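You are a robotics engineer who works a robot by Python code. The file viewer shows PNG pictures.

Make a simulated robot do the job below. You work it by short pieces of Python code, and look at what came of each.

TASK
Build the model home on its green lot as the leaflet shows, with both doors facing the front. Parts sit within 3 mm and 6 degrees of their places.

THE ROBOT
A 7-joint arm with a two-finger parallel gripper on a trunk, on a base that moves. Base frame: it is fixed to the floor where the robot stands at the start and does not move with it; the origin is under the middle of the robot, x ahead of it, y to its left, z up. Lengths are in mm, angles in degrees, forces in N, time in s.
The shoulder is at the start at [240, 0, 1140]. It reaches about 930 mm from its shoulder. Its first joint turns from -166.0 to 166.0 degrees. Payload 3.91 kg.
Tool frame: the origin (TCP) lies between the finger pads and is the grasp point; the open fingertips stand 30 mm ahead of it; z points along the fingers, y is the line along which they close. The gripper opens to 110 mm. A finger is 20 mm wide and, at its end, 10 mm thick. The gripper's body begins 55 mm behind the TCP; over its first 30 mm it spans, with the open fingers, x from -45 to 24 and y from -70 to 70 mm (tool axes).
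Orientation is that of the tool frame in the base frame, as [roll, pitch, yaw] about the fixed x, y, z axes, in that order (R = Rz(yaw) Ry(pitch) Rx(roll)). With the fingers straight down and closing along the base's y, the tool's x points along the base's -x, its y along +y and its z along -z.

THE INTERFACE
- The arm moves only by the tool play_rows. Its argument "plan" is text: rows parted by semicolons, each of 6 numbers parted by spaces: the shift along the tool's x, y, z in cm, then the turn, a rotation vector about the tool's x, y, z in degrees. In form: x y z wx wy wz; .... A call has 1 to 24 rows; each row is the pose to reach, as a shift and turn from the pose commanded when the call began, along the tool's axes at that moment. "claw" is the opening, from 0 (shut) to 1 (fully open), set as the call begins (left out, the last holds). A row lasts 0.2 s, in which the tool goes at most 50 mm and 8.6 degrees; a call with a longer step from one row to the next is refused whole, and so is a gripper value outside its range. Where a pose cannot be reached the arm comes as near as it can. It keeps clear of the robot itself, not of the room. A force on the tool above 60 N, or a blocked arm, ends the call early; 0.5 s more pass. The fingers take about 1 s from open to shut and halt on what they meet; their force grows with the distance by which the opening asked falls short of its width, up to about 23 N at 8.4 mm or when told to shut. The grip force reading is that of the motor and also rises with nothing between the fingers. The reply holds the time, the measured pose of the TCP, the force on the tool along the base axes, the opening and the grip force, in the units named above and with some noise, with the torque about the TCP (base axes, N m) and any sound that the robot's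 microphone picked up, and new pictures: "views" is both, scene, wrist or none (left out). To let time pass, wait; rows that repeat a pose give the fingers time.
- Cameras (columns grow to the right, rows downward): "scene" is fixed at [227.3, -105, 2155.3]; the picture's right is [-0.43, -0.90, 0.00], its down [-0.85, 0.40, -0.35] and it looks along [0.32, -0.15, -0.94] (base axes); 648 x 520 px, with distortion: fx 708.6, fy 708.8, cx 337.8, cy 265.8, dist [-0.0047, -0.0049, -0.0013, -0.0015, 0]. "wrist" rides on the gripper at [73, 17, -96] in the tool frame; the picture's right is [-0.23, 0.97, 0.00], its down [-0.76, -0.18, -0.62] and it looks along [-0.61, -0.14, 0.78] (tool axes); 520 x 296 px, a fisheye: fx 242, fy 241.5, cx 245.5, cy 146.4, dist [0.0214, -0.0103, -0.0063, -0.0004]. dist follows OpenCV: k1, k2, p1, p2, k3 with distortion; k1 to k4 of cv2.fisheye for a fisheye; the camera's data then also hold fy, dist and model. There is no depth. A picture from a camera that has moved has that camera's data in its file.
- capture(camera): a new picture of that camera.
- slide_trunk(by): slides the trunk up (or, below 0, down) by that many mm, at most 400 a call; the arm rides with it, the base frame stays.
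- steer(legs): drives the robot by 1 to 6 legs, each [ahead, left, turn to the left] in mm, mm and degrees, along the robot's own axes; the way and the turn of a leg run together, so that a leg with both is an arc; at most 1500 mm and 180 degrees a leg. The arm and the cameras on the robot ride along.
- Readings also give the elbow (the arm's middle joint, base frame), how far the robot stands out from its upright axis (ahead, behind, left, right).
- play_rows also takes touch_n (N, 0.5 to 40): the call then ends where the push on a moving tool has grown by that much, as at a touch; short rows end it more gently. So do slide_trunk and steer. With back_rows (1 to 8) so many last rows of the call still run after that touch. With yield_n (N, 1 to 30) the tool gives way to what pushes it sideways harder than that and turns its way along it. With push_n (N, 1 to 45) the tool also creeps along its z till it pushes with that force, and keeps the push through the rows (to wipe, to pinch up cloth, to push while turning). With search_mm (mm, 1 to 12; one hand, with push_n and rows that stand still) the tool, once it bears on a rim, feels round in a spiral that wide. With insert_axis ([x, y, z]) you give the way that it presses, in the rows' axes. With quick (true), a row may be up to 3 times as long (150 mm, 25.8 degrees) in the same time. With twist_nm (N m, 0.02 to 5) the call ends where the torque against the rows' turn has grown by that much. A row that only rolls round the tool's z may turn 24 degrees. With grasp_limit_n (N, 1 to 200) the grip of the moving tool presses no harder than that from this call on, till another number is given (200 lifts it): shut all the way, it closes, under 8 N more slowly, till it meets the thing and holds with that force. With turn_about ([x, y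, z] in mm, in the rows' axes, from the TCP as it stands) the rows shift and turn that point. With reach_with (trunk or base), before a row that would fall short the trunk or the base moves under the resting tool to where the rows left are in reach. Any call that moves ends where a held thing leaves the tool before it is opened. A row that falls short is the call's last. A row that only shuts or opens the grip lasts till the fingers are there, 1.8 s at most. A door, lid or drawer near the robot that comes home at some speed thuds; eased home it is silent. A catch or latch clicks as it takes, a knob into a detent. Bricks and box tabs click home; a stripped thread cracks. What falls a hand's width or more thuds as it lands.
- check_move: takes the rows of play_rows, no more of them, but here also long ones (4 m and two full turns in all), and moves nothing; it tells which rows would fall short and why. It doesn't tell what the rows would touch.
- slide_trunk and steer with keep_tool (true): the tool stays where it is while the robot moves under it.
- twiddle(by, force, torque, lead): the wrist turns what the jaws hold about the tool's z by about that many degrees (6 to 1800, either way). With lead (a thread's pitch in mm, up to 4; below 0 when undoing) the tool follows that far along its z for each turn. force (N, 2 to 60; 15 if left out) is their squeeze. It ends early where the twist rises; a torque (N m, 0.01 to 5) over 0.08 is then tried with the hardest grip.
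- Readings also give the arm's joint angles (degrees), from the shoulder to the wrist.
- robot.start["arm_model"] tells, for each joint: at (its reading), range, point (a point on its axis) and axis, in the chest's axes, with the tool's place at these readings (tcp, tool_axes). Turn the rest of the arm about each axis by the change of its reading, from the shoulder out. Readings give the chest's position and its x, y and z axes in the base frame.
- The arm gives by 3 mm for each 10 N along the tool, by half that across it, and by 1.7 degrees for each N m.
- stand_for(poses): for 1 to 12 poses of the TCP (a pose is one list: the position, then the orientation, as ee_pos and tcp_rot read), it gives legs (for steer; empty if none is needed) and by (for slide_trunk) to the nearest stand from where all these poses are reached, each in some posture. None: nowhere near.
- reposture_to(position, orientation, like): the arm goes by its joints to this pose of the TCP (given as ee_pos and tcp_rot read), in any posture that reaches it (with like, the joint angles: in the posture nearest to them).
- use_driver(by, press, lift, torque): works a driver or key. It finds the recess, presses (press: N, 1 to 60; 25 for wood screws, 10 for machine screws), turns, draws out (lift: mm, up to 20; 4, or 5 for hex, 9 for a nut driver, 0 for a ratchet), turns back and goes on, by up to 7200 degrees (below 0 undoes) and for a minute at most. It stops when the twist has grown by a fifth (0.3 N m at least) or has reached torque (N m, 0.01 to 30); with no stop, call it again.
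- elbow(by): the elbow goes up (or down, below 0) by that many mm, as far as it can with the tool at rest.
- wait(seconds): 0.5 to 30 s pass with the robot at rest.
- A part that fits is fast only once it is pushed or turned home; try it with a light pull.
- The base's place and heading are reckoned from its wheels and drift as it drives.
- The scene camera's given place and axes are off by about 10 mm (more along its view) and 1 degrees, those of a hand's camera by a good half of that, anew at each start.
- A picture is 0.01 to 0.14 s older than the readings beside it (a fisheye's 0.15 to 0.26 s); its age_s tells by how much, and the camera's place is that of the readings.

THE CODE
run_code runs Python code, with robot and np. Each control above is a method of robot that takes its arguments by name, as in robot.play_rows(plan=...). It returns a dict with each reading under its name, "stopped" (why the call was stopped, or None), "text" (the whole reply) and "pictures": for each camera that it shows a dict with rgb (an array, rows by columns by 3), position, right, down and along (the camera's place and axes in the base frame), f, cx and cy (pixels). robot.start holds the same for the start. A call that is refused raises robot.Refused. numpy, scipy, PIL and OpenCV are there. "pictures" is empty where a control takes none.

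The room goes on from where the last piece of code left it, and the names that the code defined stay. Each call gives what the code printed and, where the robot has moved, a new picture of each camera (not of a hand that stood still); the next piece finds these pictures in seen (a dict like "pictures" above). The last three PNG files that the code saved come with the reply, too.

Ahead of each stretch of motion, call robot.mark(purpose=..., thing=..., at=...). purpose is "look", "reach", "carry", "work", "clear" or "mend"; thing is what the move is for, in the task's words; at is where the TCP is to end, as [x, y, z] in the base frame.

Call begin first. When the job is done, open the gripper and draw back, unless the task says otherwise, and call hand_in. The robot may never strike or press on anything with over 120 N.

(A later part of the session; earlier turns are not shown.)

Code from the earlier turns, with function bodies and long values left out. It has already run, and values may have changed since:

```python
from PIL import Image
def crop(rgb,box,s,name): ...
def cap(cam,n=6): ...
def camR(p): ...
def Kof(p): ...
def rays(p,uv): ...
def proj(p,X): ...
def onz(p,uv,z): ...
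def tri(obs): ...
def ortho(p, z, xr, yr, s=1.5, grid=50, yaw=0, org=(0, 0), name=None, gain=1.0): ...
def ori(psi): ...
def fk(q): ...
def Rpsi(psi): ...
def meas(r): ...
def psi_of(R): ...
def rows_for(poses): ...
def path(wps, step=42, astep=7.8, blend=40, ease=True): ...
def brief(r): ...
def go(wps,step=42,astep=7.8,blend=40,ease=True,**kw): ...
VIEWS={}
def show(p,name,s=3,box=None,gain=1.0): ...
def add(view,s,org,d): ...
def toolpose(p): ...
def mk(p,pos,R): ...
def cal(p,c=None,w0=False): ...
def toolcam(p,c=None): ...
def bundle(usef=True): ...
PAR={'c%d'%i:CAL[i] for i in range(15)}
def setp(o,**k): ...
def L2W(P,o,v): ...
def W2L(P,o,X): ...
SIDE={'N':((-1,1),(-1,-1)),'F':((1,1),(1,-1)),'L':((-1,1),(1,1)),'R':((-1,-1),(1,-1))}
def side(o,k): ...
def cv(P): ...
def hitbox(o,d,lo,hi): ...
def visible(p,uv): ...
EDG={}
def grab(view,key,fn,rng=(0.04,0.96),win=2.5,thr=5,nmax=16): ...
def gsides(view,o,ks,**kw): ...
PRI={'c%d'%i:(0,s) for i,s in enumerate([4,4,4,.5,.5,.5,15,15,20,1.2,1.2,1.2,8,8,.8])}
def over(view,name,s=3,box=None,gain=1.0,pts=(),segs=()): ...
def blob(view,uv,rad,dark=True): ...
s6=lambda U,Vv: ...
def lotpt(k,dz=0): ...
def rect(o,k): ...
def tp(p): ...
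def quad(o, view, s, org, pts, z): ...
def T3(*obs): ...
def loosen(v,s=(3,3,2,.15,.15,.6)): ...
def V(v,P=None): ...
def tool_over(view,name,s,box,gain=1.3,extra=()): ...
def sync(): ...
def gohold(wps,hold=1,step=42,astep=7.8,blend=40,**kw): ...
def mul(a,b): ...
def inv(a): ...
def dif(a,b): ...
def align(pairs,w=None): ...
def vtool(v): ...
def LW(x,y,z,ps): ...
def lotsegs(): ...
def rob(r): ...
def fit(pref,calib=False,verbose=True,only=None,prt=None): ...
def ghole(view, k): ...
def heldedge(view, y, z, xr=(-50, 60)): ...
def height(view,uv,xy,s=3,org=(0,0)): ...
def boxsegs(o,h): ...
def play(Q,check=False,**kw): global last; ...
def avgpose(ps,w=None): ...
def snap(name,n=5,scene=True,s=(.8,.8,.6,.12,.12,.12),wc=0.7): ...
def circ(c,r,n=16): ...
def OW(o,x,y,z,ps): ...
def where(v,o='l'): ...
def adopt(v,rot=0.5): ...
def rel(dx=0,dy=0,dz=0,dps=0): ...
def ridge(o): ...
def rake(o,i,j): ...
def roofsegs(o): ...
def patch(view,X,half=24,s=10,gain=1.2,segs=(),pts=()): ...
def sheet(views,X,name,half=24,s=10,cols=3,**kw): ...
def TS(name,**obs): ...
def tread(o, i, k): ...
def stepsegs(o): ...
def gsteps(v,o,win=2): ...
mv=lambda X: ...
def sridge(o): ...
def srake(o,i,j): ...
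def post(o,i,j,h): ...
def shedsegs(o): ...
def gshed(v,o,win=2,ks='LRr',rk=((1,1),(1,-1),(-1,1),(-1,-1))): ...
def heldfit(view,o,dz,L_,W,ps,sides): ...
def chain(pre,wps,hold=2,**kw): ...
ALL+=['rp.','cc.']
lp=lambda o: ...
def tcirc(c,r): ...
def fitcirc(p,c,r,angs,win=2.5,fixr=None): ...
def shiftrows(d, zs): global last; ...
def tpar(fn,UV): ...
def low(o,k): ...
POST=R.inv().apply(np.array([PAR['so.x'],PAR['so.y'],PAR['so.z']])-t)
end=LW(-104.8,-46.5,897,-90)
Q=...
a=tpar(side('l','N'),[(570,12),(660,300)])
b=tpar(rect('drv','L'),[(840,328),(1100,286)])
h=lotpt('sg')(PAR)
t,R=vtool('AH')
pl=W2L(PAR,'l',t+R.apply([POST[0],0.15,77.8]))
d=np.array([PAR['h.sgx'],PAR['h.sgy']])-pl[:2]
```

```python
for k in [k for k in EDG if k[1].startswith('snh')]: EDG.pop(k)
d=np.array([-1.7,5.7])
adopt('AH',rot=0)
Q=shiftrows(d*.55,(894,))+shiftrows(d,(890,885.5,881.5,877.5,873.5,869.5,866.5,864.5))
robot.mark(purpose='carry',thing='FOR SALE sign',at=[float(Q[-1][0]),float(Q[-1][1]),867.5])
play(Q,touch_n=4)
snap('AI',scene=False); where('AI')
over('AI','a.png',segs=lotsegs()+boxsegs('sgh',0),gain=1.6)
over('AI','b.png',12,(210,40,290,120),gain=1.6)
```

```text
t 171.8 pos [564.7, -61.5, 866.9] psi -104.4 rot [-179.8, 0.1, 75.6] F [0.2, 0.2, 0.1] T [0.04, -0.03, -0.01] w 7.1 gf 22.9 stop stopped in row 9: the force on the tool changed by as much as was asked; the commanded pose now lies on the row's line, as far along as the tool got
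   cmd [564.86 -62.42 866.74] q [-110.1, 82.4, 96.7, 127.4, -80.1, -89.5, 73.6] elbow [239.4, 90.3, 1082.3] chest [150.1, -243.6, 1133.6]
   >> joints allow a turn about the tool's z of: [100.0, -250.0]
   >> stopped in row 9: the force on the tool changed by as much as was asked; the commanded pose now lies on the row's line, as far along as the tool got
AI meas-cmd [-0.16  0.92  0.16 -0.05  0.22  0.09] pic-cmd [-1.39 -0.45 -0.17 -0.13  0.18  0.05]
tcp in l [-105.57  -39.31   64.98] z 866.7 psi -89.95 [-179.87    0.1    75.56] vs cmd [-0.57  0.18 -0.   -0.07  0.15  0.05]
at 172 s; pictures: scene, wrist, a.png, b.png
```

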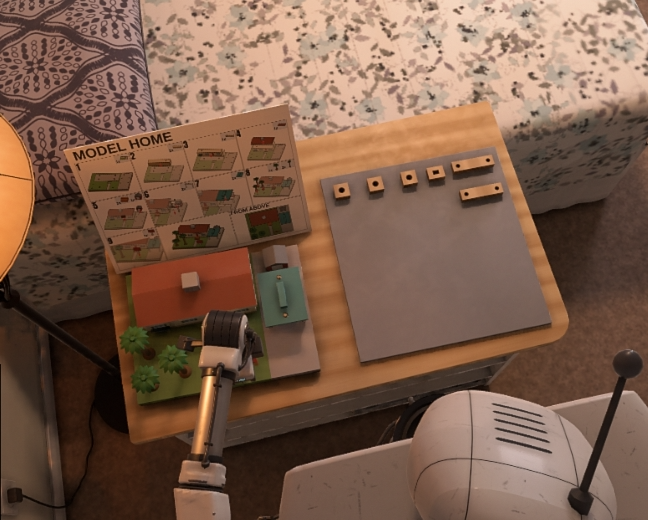

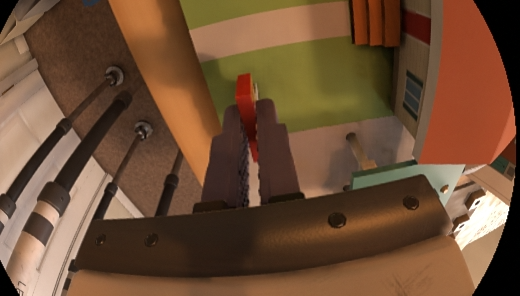

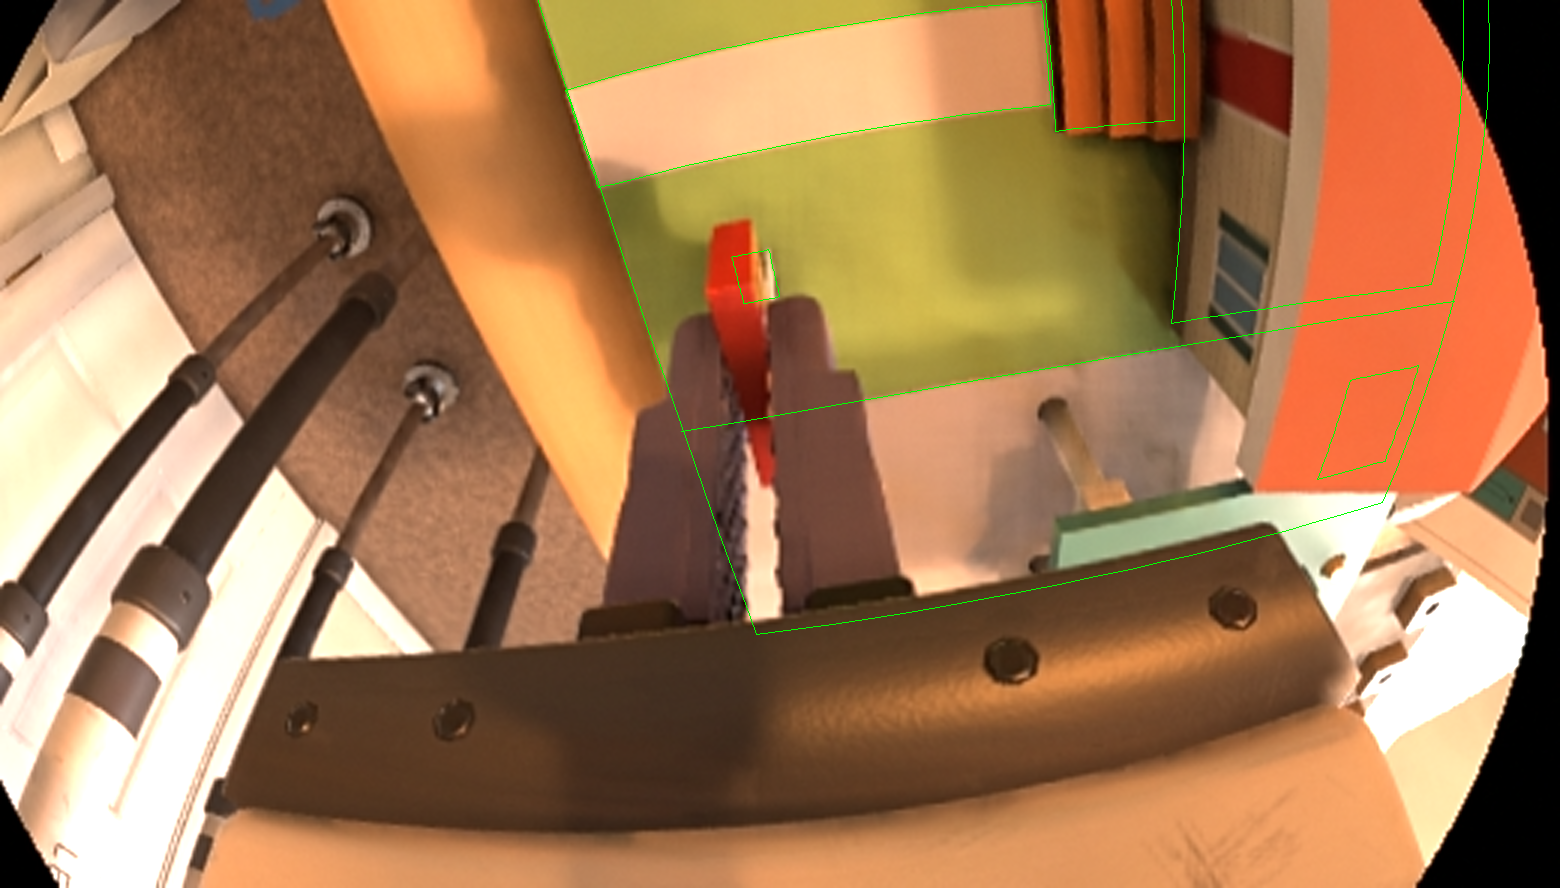

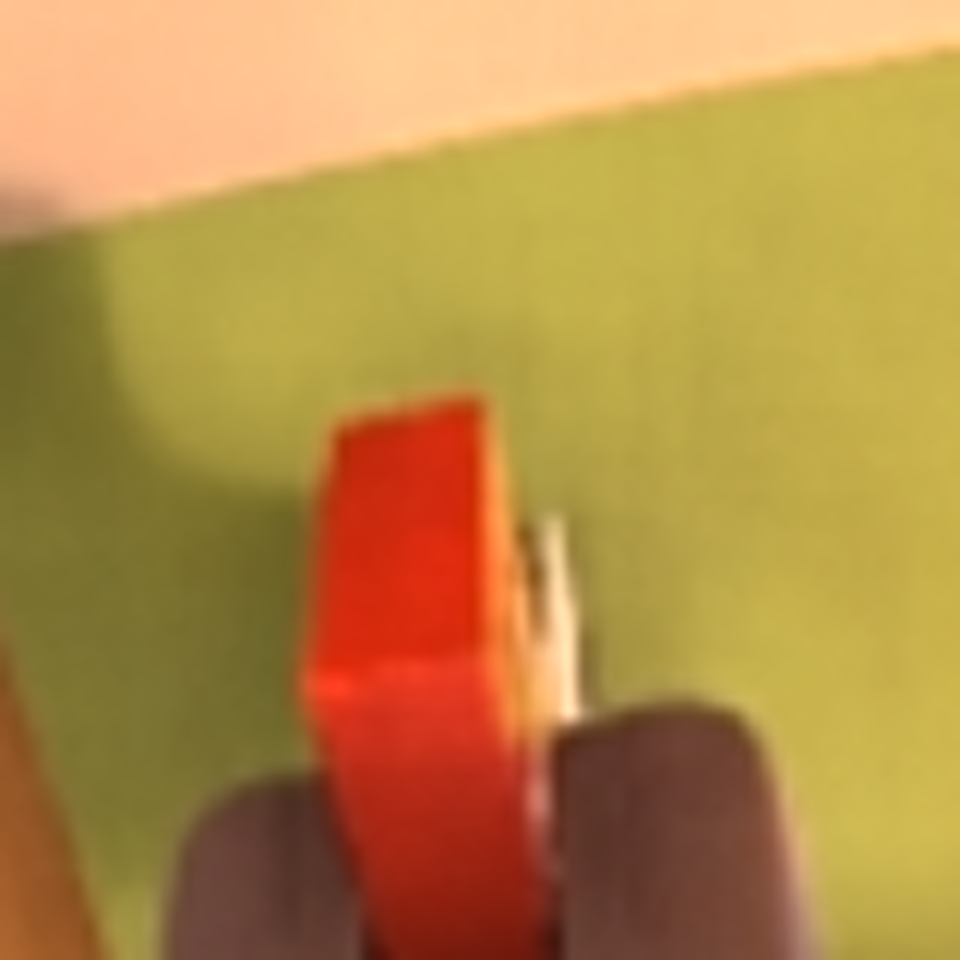

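```python
up=LW(-122,-5,1050,-90)
robot.mark(purpose='clear',thing='FOR SALE sign',at=list(up[:3]))
play([rel(dz=.4)],claw=24/110)
Q=chain([rel(dz=8),rel(dz=26)],[rel(dz=60),up],hold=0,blend=[25])
play(Q,check=True)
play(Q,claw=60/110)
snap('AJ')
show(VIEWS['SAJ'],'a.png',6,(95,235,335,415),1.4)
over('AJ','b.png',segs=lotsegs(),gain=1.5)
```

```text
t 172.7 pos [564.7, -61.5, 866.9] psi -104.4 rot [-179.8, 0.1, 75.6] F [-0.1, -0.7, 0.2] T [-0.01, 0.01, 0.05] w 23.9 gf 0.0 stop None
   cmd [564.86 -62.42 867.14] q [-110.1, 82.4, 96.7, 127.5, -80.1, -89.5, 73.6] elbow [239.2, 92.4, 1081.7] chest [150.1, -243.5, 1133.6]
   >> joints allow a turn about the tool's z of: [100.0, -250.0]
7 every row is in reach
t 174.4 pos [557.3, -24.4, 1050.1] psi -104.4 rot [-179.9, 0.1, 75.6] F [-0.6, -0.1, -0.3] T [-0.02, -0.01, -0.04] w 59.7 gf 0.0 stop None
   cmd [ 556.96  -24.92 1050.  ] q [-112.8, 97.9, 74.6, 122.0, -105.1, -98.7, 80.1] elbow [222.3, 87.3, 1192.7] chest [150.7, -242.2, 1133.8]
   >> joints allow a turn about the tool's z of: [90.0, -110.0]
AJ meas-cmd [ 0.34  0.52  0.1  -0.07  0.12  0.09] pic-cmd [-0.28 -0.25  1.4  -0.16  0.18  0.14]
at 174 s; pictures: scene, wrist, a.png, b.png
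```

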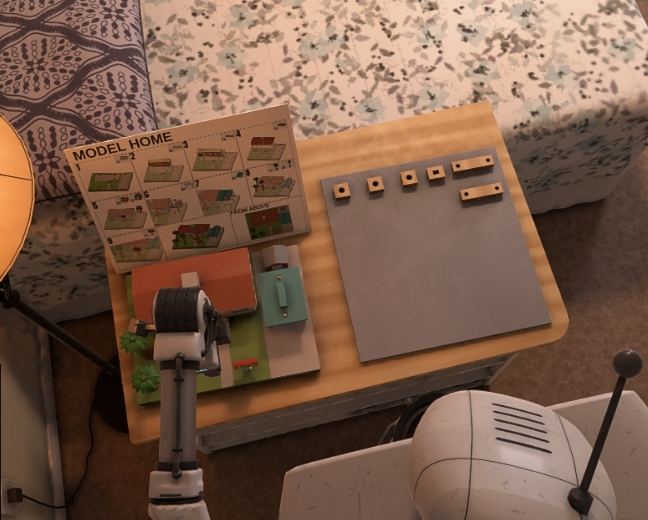

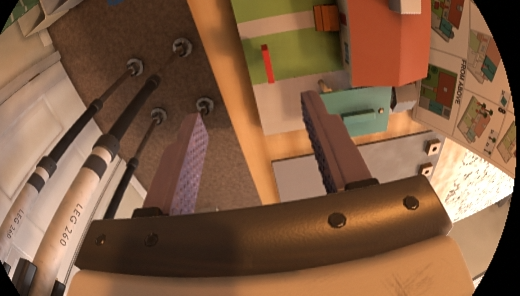

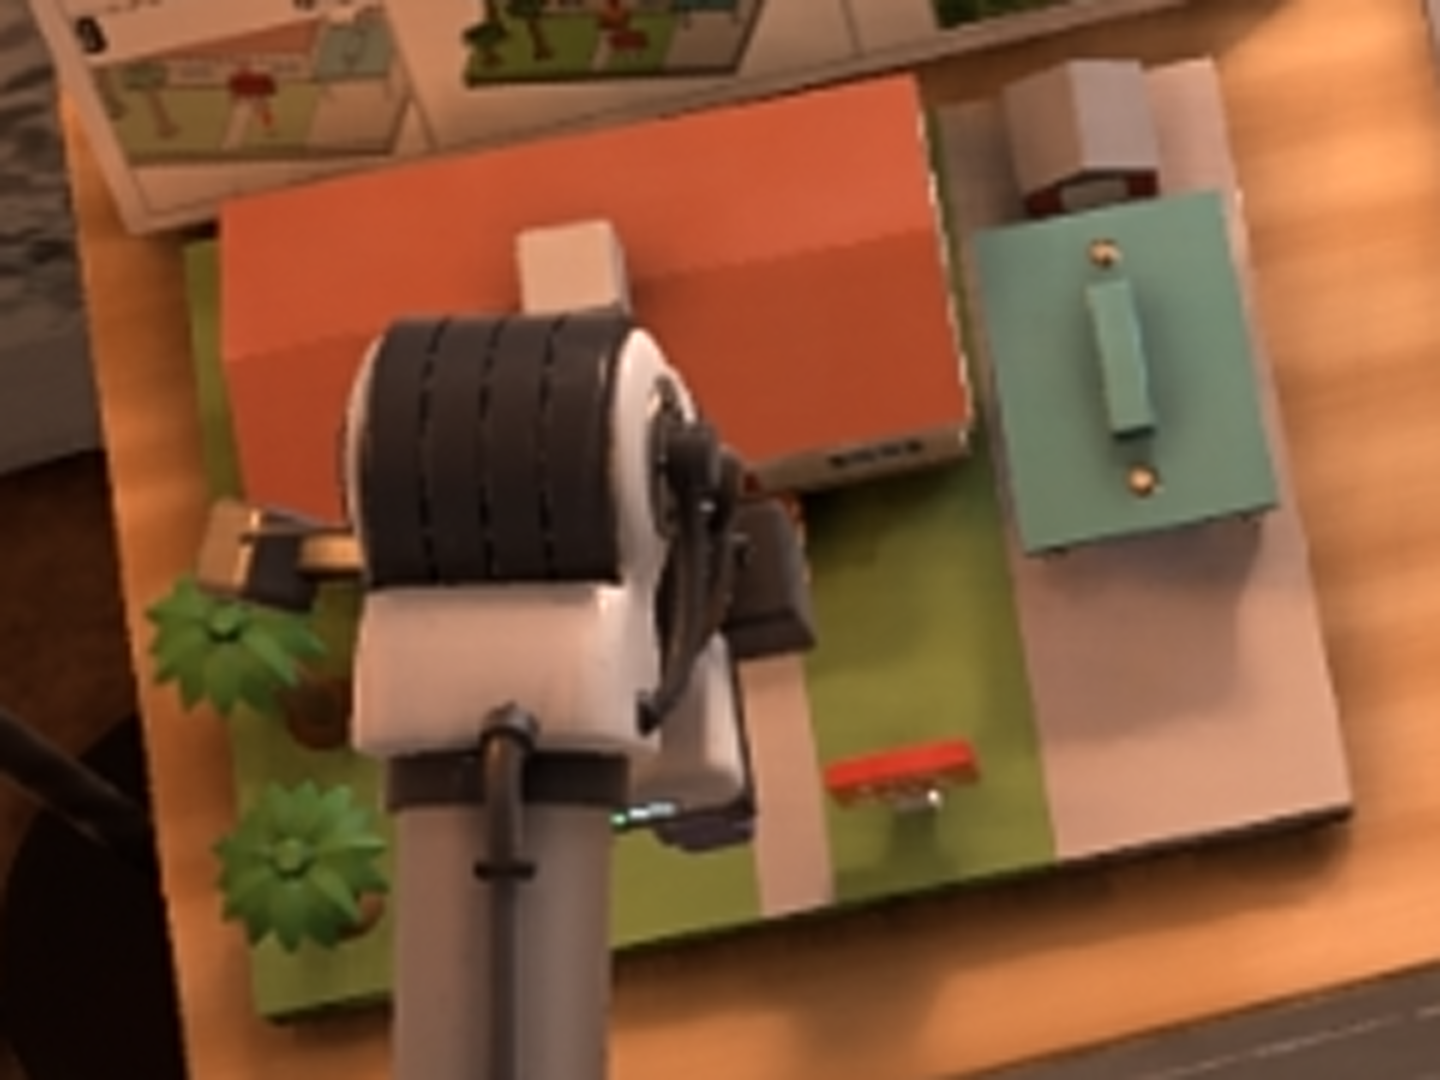

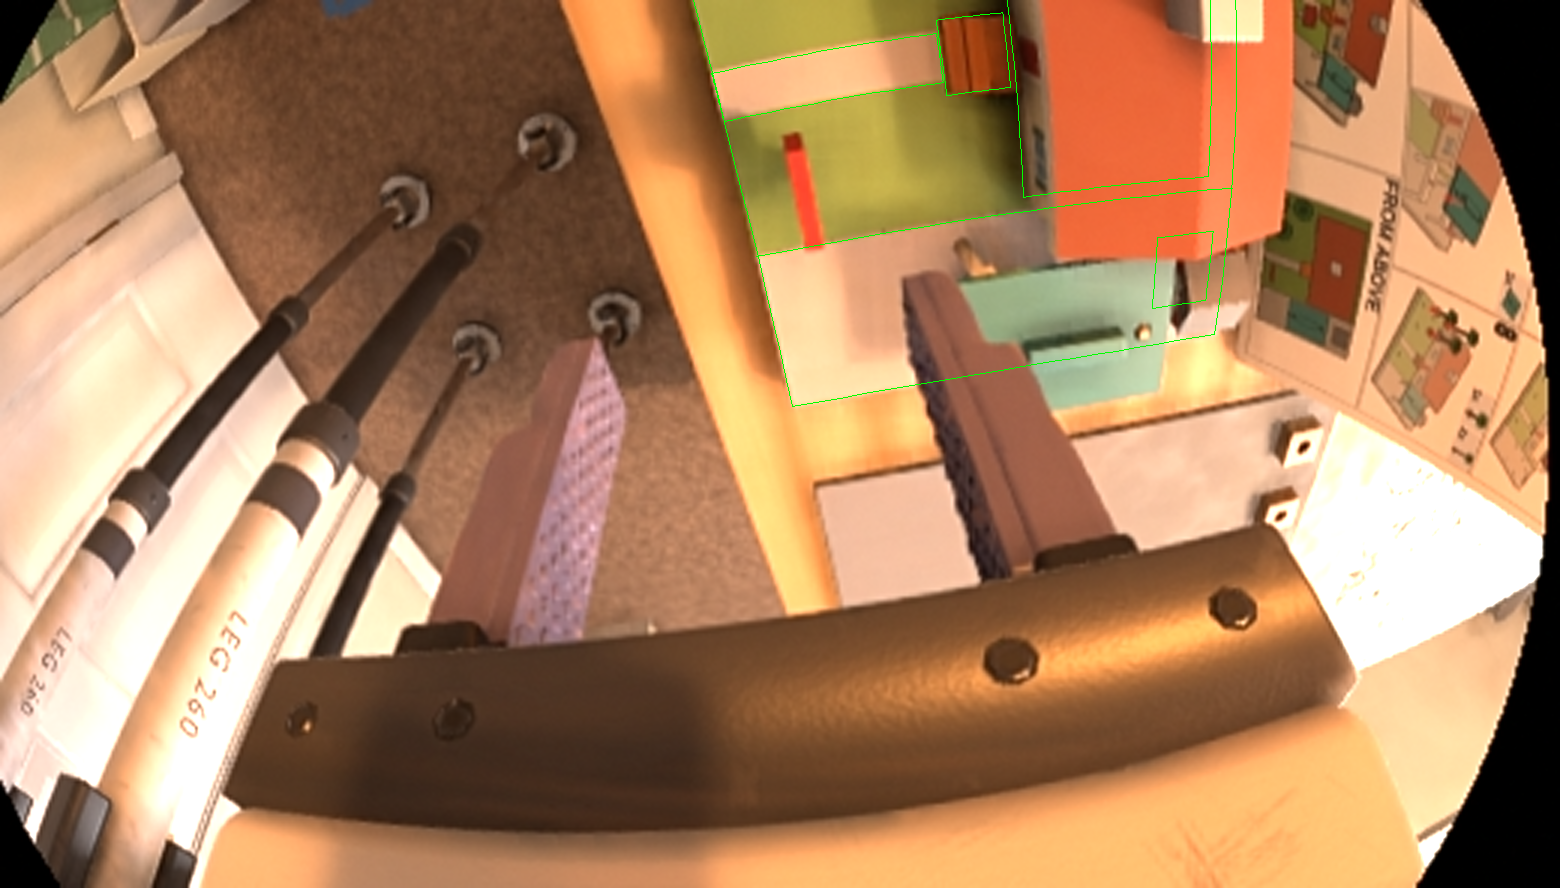

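```python
p=V('AJ')
gsides('AJ','l','N',rng=tuple(tpar(side('l','N'),[(700,15),(788,390)])),win=1.5,thr=4)
grab('AJ','drvL',rect('drv','L'),rng=tuple(tpar(rect('drv','L'),[(840,238),(1000,212)])),win=2,thr=4)
grab('AJ','walkL',rect('walk','L'),win=2); grab('AJ','walkR',rect('walk','R'),win=2)
fit(['v.AJ'],verbose=True)
h=lotpt('sg')(PAR); setp('sf',x=h[0],y=h[1],a=PAR['l.a'],z=852.5,L=45.5,W=7.7)
PRI['sf.z']=(852.5,.5); PRI['sf.L']=(45.5,.4); PRI['sf.W']=(7.7,.4)
for it in range(2):
    gsides('AJ','sf','NFLR',rng=(.15,.85),win=1.8); fit(['sf.'],verbose=it==1)
print('sign vs slot',W2L(PAR,'l',(PAR['sf.x'],PAR['sf.y'],0))[:2]-[PAR['h.sgx'],PAR['h.sgy']],'yaw',PAR['sf.a']-PAR['l.a'])
tops=[lotpt(k)(PAR)+[0,0,z] for k,z in (('t1',119.5),('t3',119.5),('t2',70.5))]
over('SAF','t1.jpg',8,(110,315,270,405),gain=1.5,pts=tops); over('SAI','t2.jpg',8,(110,315,270,405),gain=1.5,pts=tops)
W_=Image.new('RGB',(1280,1440)); W_.paste(Image.open('t1.jpg'),(0,0)); W_.paste(Image.open('t2.jpg'),(0,720)); W_.save('a.png')
show(VIEWS['SAJ'],'b.png',7,(90,160,320,280),1.5)
a0=robot.start['pictures']['scene']['rgb']; a1=VIEWS['SAJ']['rgb']
Image.fromarray(np.concatenate([a0,a1],1)).save('c.png')
```

```text
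v.AJ0=0.30(0.49), v.AJ1=-1.01(0.47), v.AJ2=-0.20(0.56), v.AJ3=-0.07(0.10), v.AJ4=-0.02(0.10), v.AJ5=0.01(0.11)
bad: {} rms 0.17 n 4
sf.x=564.60(0.20), sf.y=-62.53(0.30), sf.a=-14.24(1.15), sf.z=852.53(0.50), sf.L=45.59(0.31), sf.W=7.88(0.27)
bad: {} rms 0.10 n 4
sign vs slot [-0.34  0.6 ] yaw 0.24384646681740385
Traceback (most recent call last):
  File "code103", line 12, in <module>
    over('SAF','t1.jpg',8,(110,315,270,405),gain=1.5,pts=tops); over('SAI','t2.jpg',8,(110,315,270,405),gain=1.5,pts=tops)
                                                                ~~~~^^^^^^^^^^^^^^^^^^^^^^^^^^^^^^^^^^^^^^^^^^^^^^^^^^^^^^
  File "code9", line 80, in over
    p=V(view); show(p,name,s,box,gain); im=Image.open(name); d=ImageDraw.Draw(im); o=np.array(box[:2] if box else (0,0))
  File "code14", line 6, in V
    P=P or PAR; p=VIEWS[v]; c=cv(P)
                  ~~~~~^^^
KeyError: 'SAI'
at 174 s; pictures: none, as the robot has not moved
```

```python
over('SAH','t2.jpg',8,(110,315,270,405),gain=1.5,pts=tops)
W_=Image.new('RGB',(1280,1440)); W_.paste(Image.open('t1.jpg'),(0,0)); W_.paste(Image.open('t2.jpg'),(0,720)); W_.save('a.png')
show(VIEWS['SAJ'],'b.png',7,(90,160,320,280),1.5)
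a0=robot.start['pictures']['scene']['rgb']; a1=VIEWS['SAJ']['rgb']
Image.fromarray(np.concatenate([a0,a1],1).astype(np.uint8)).save('c.png')
```

```text
at 174 s; pictures: a.png, b.png, c.png
```

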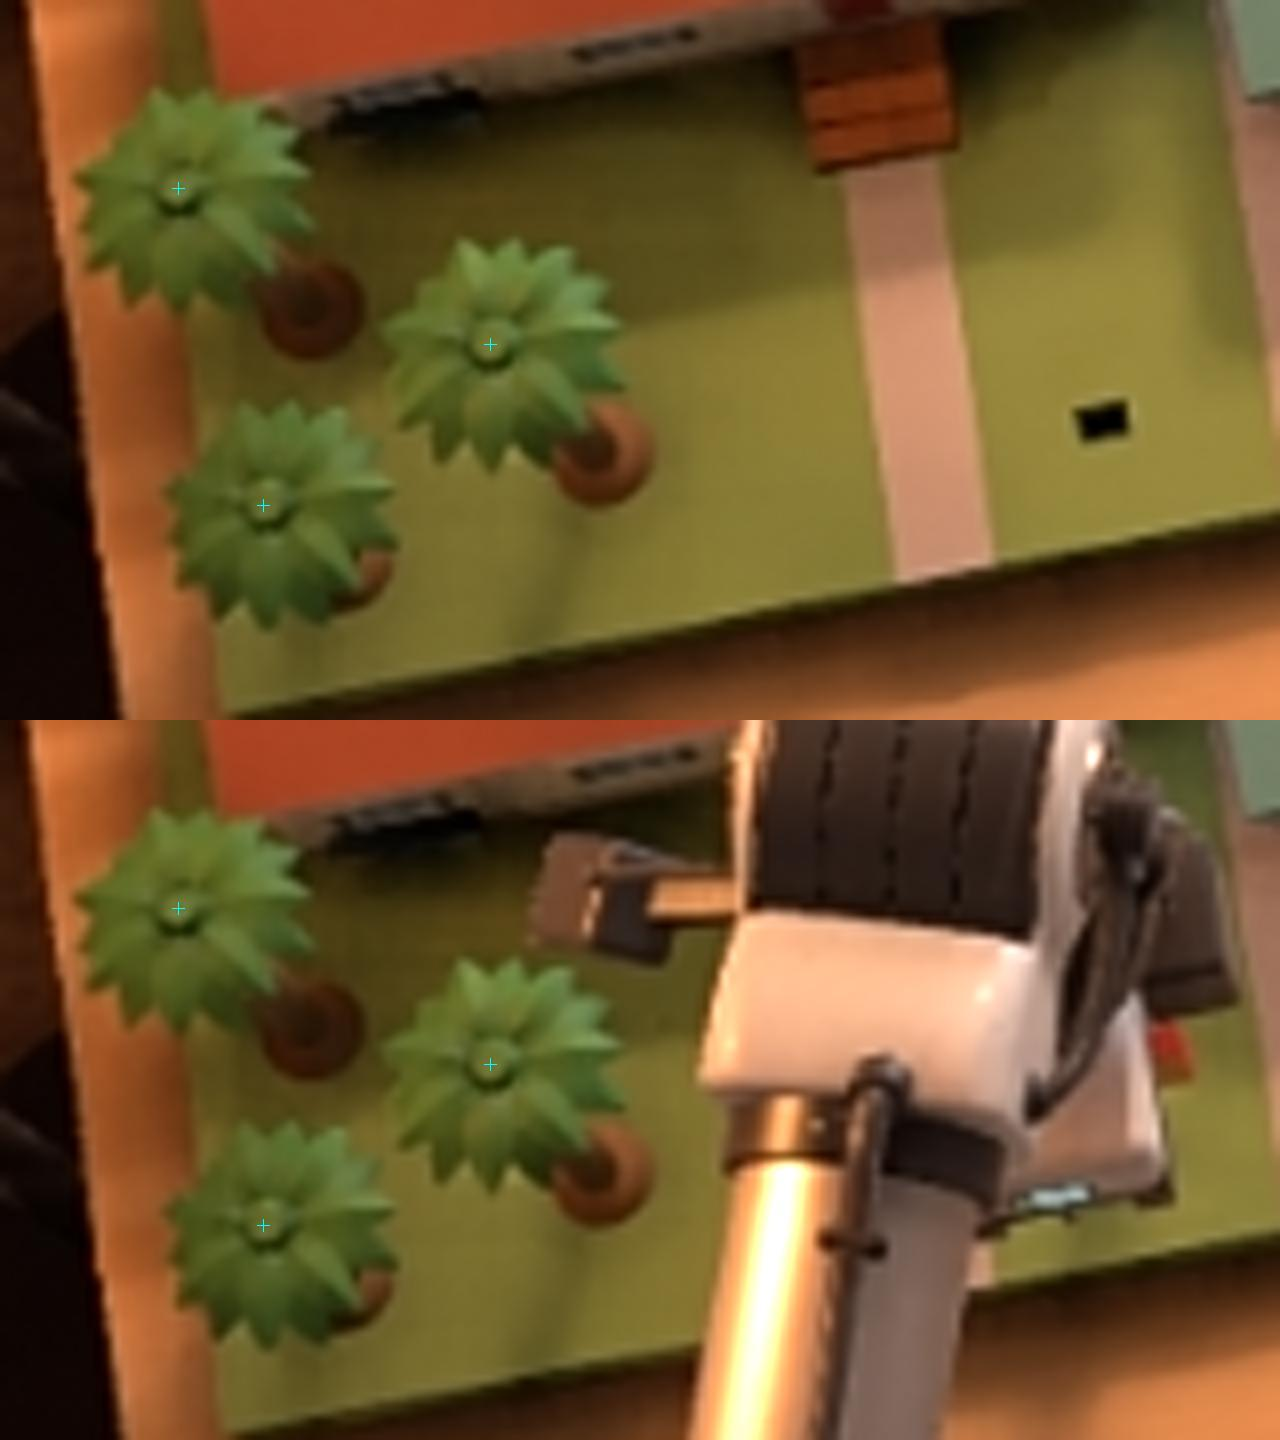

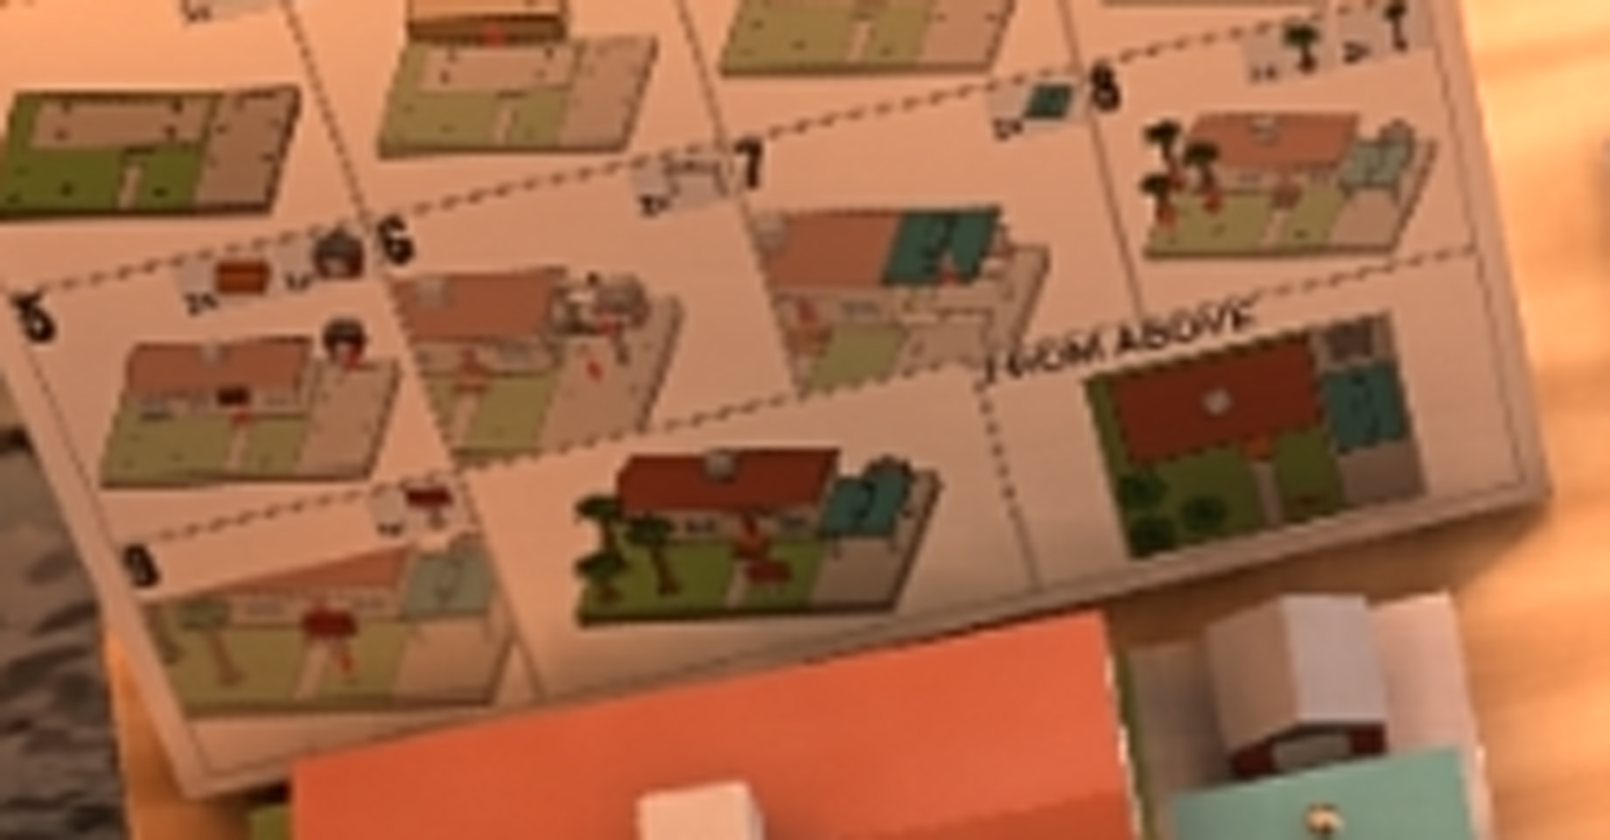

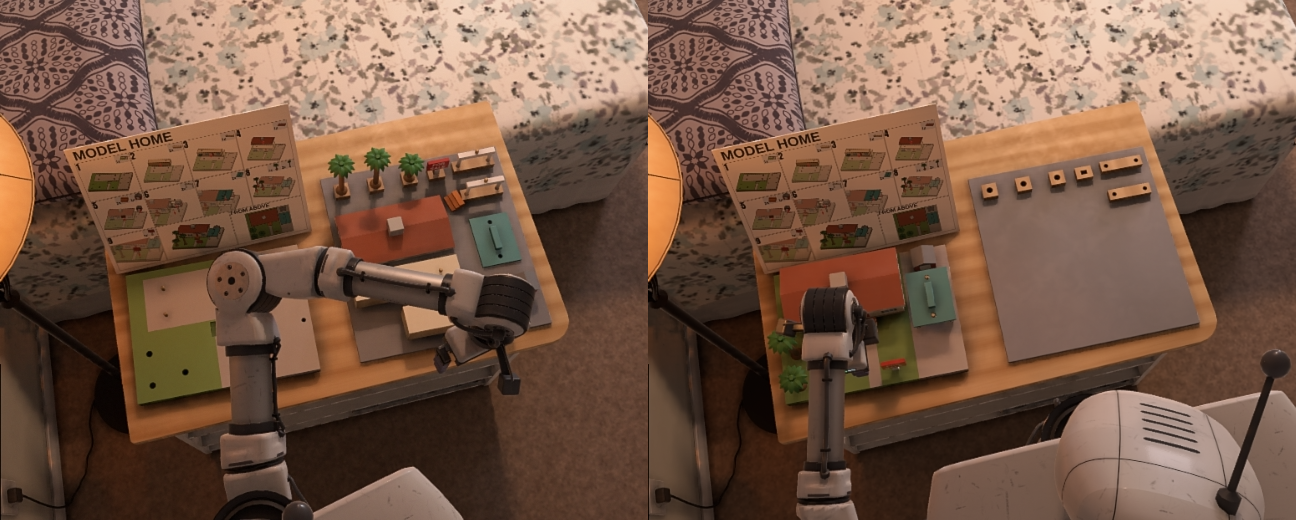

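Request:
hand_in()

```text
Handed in.
```

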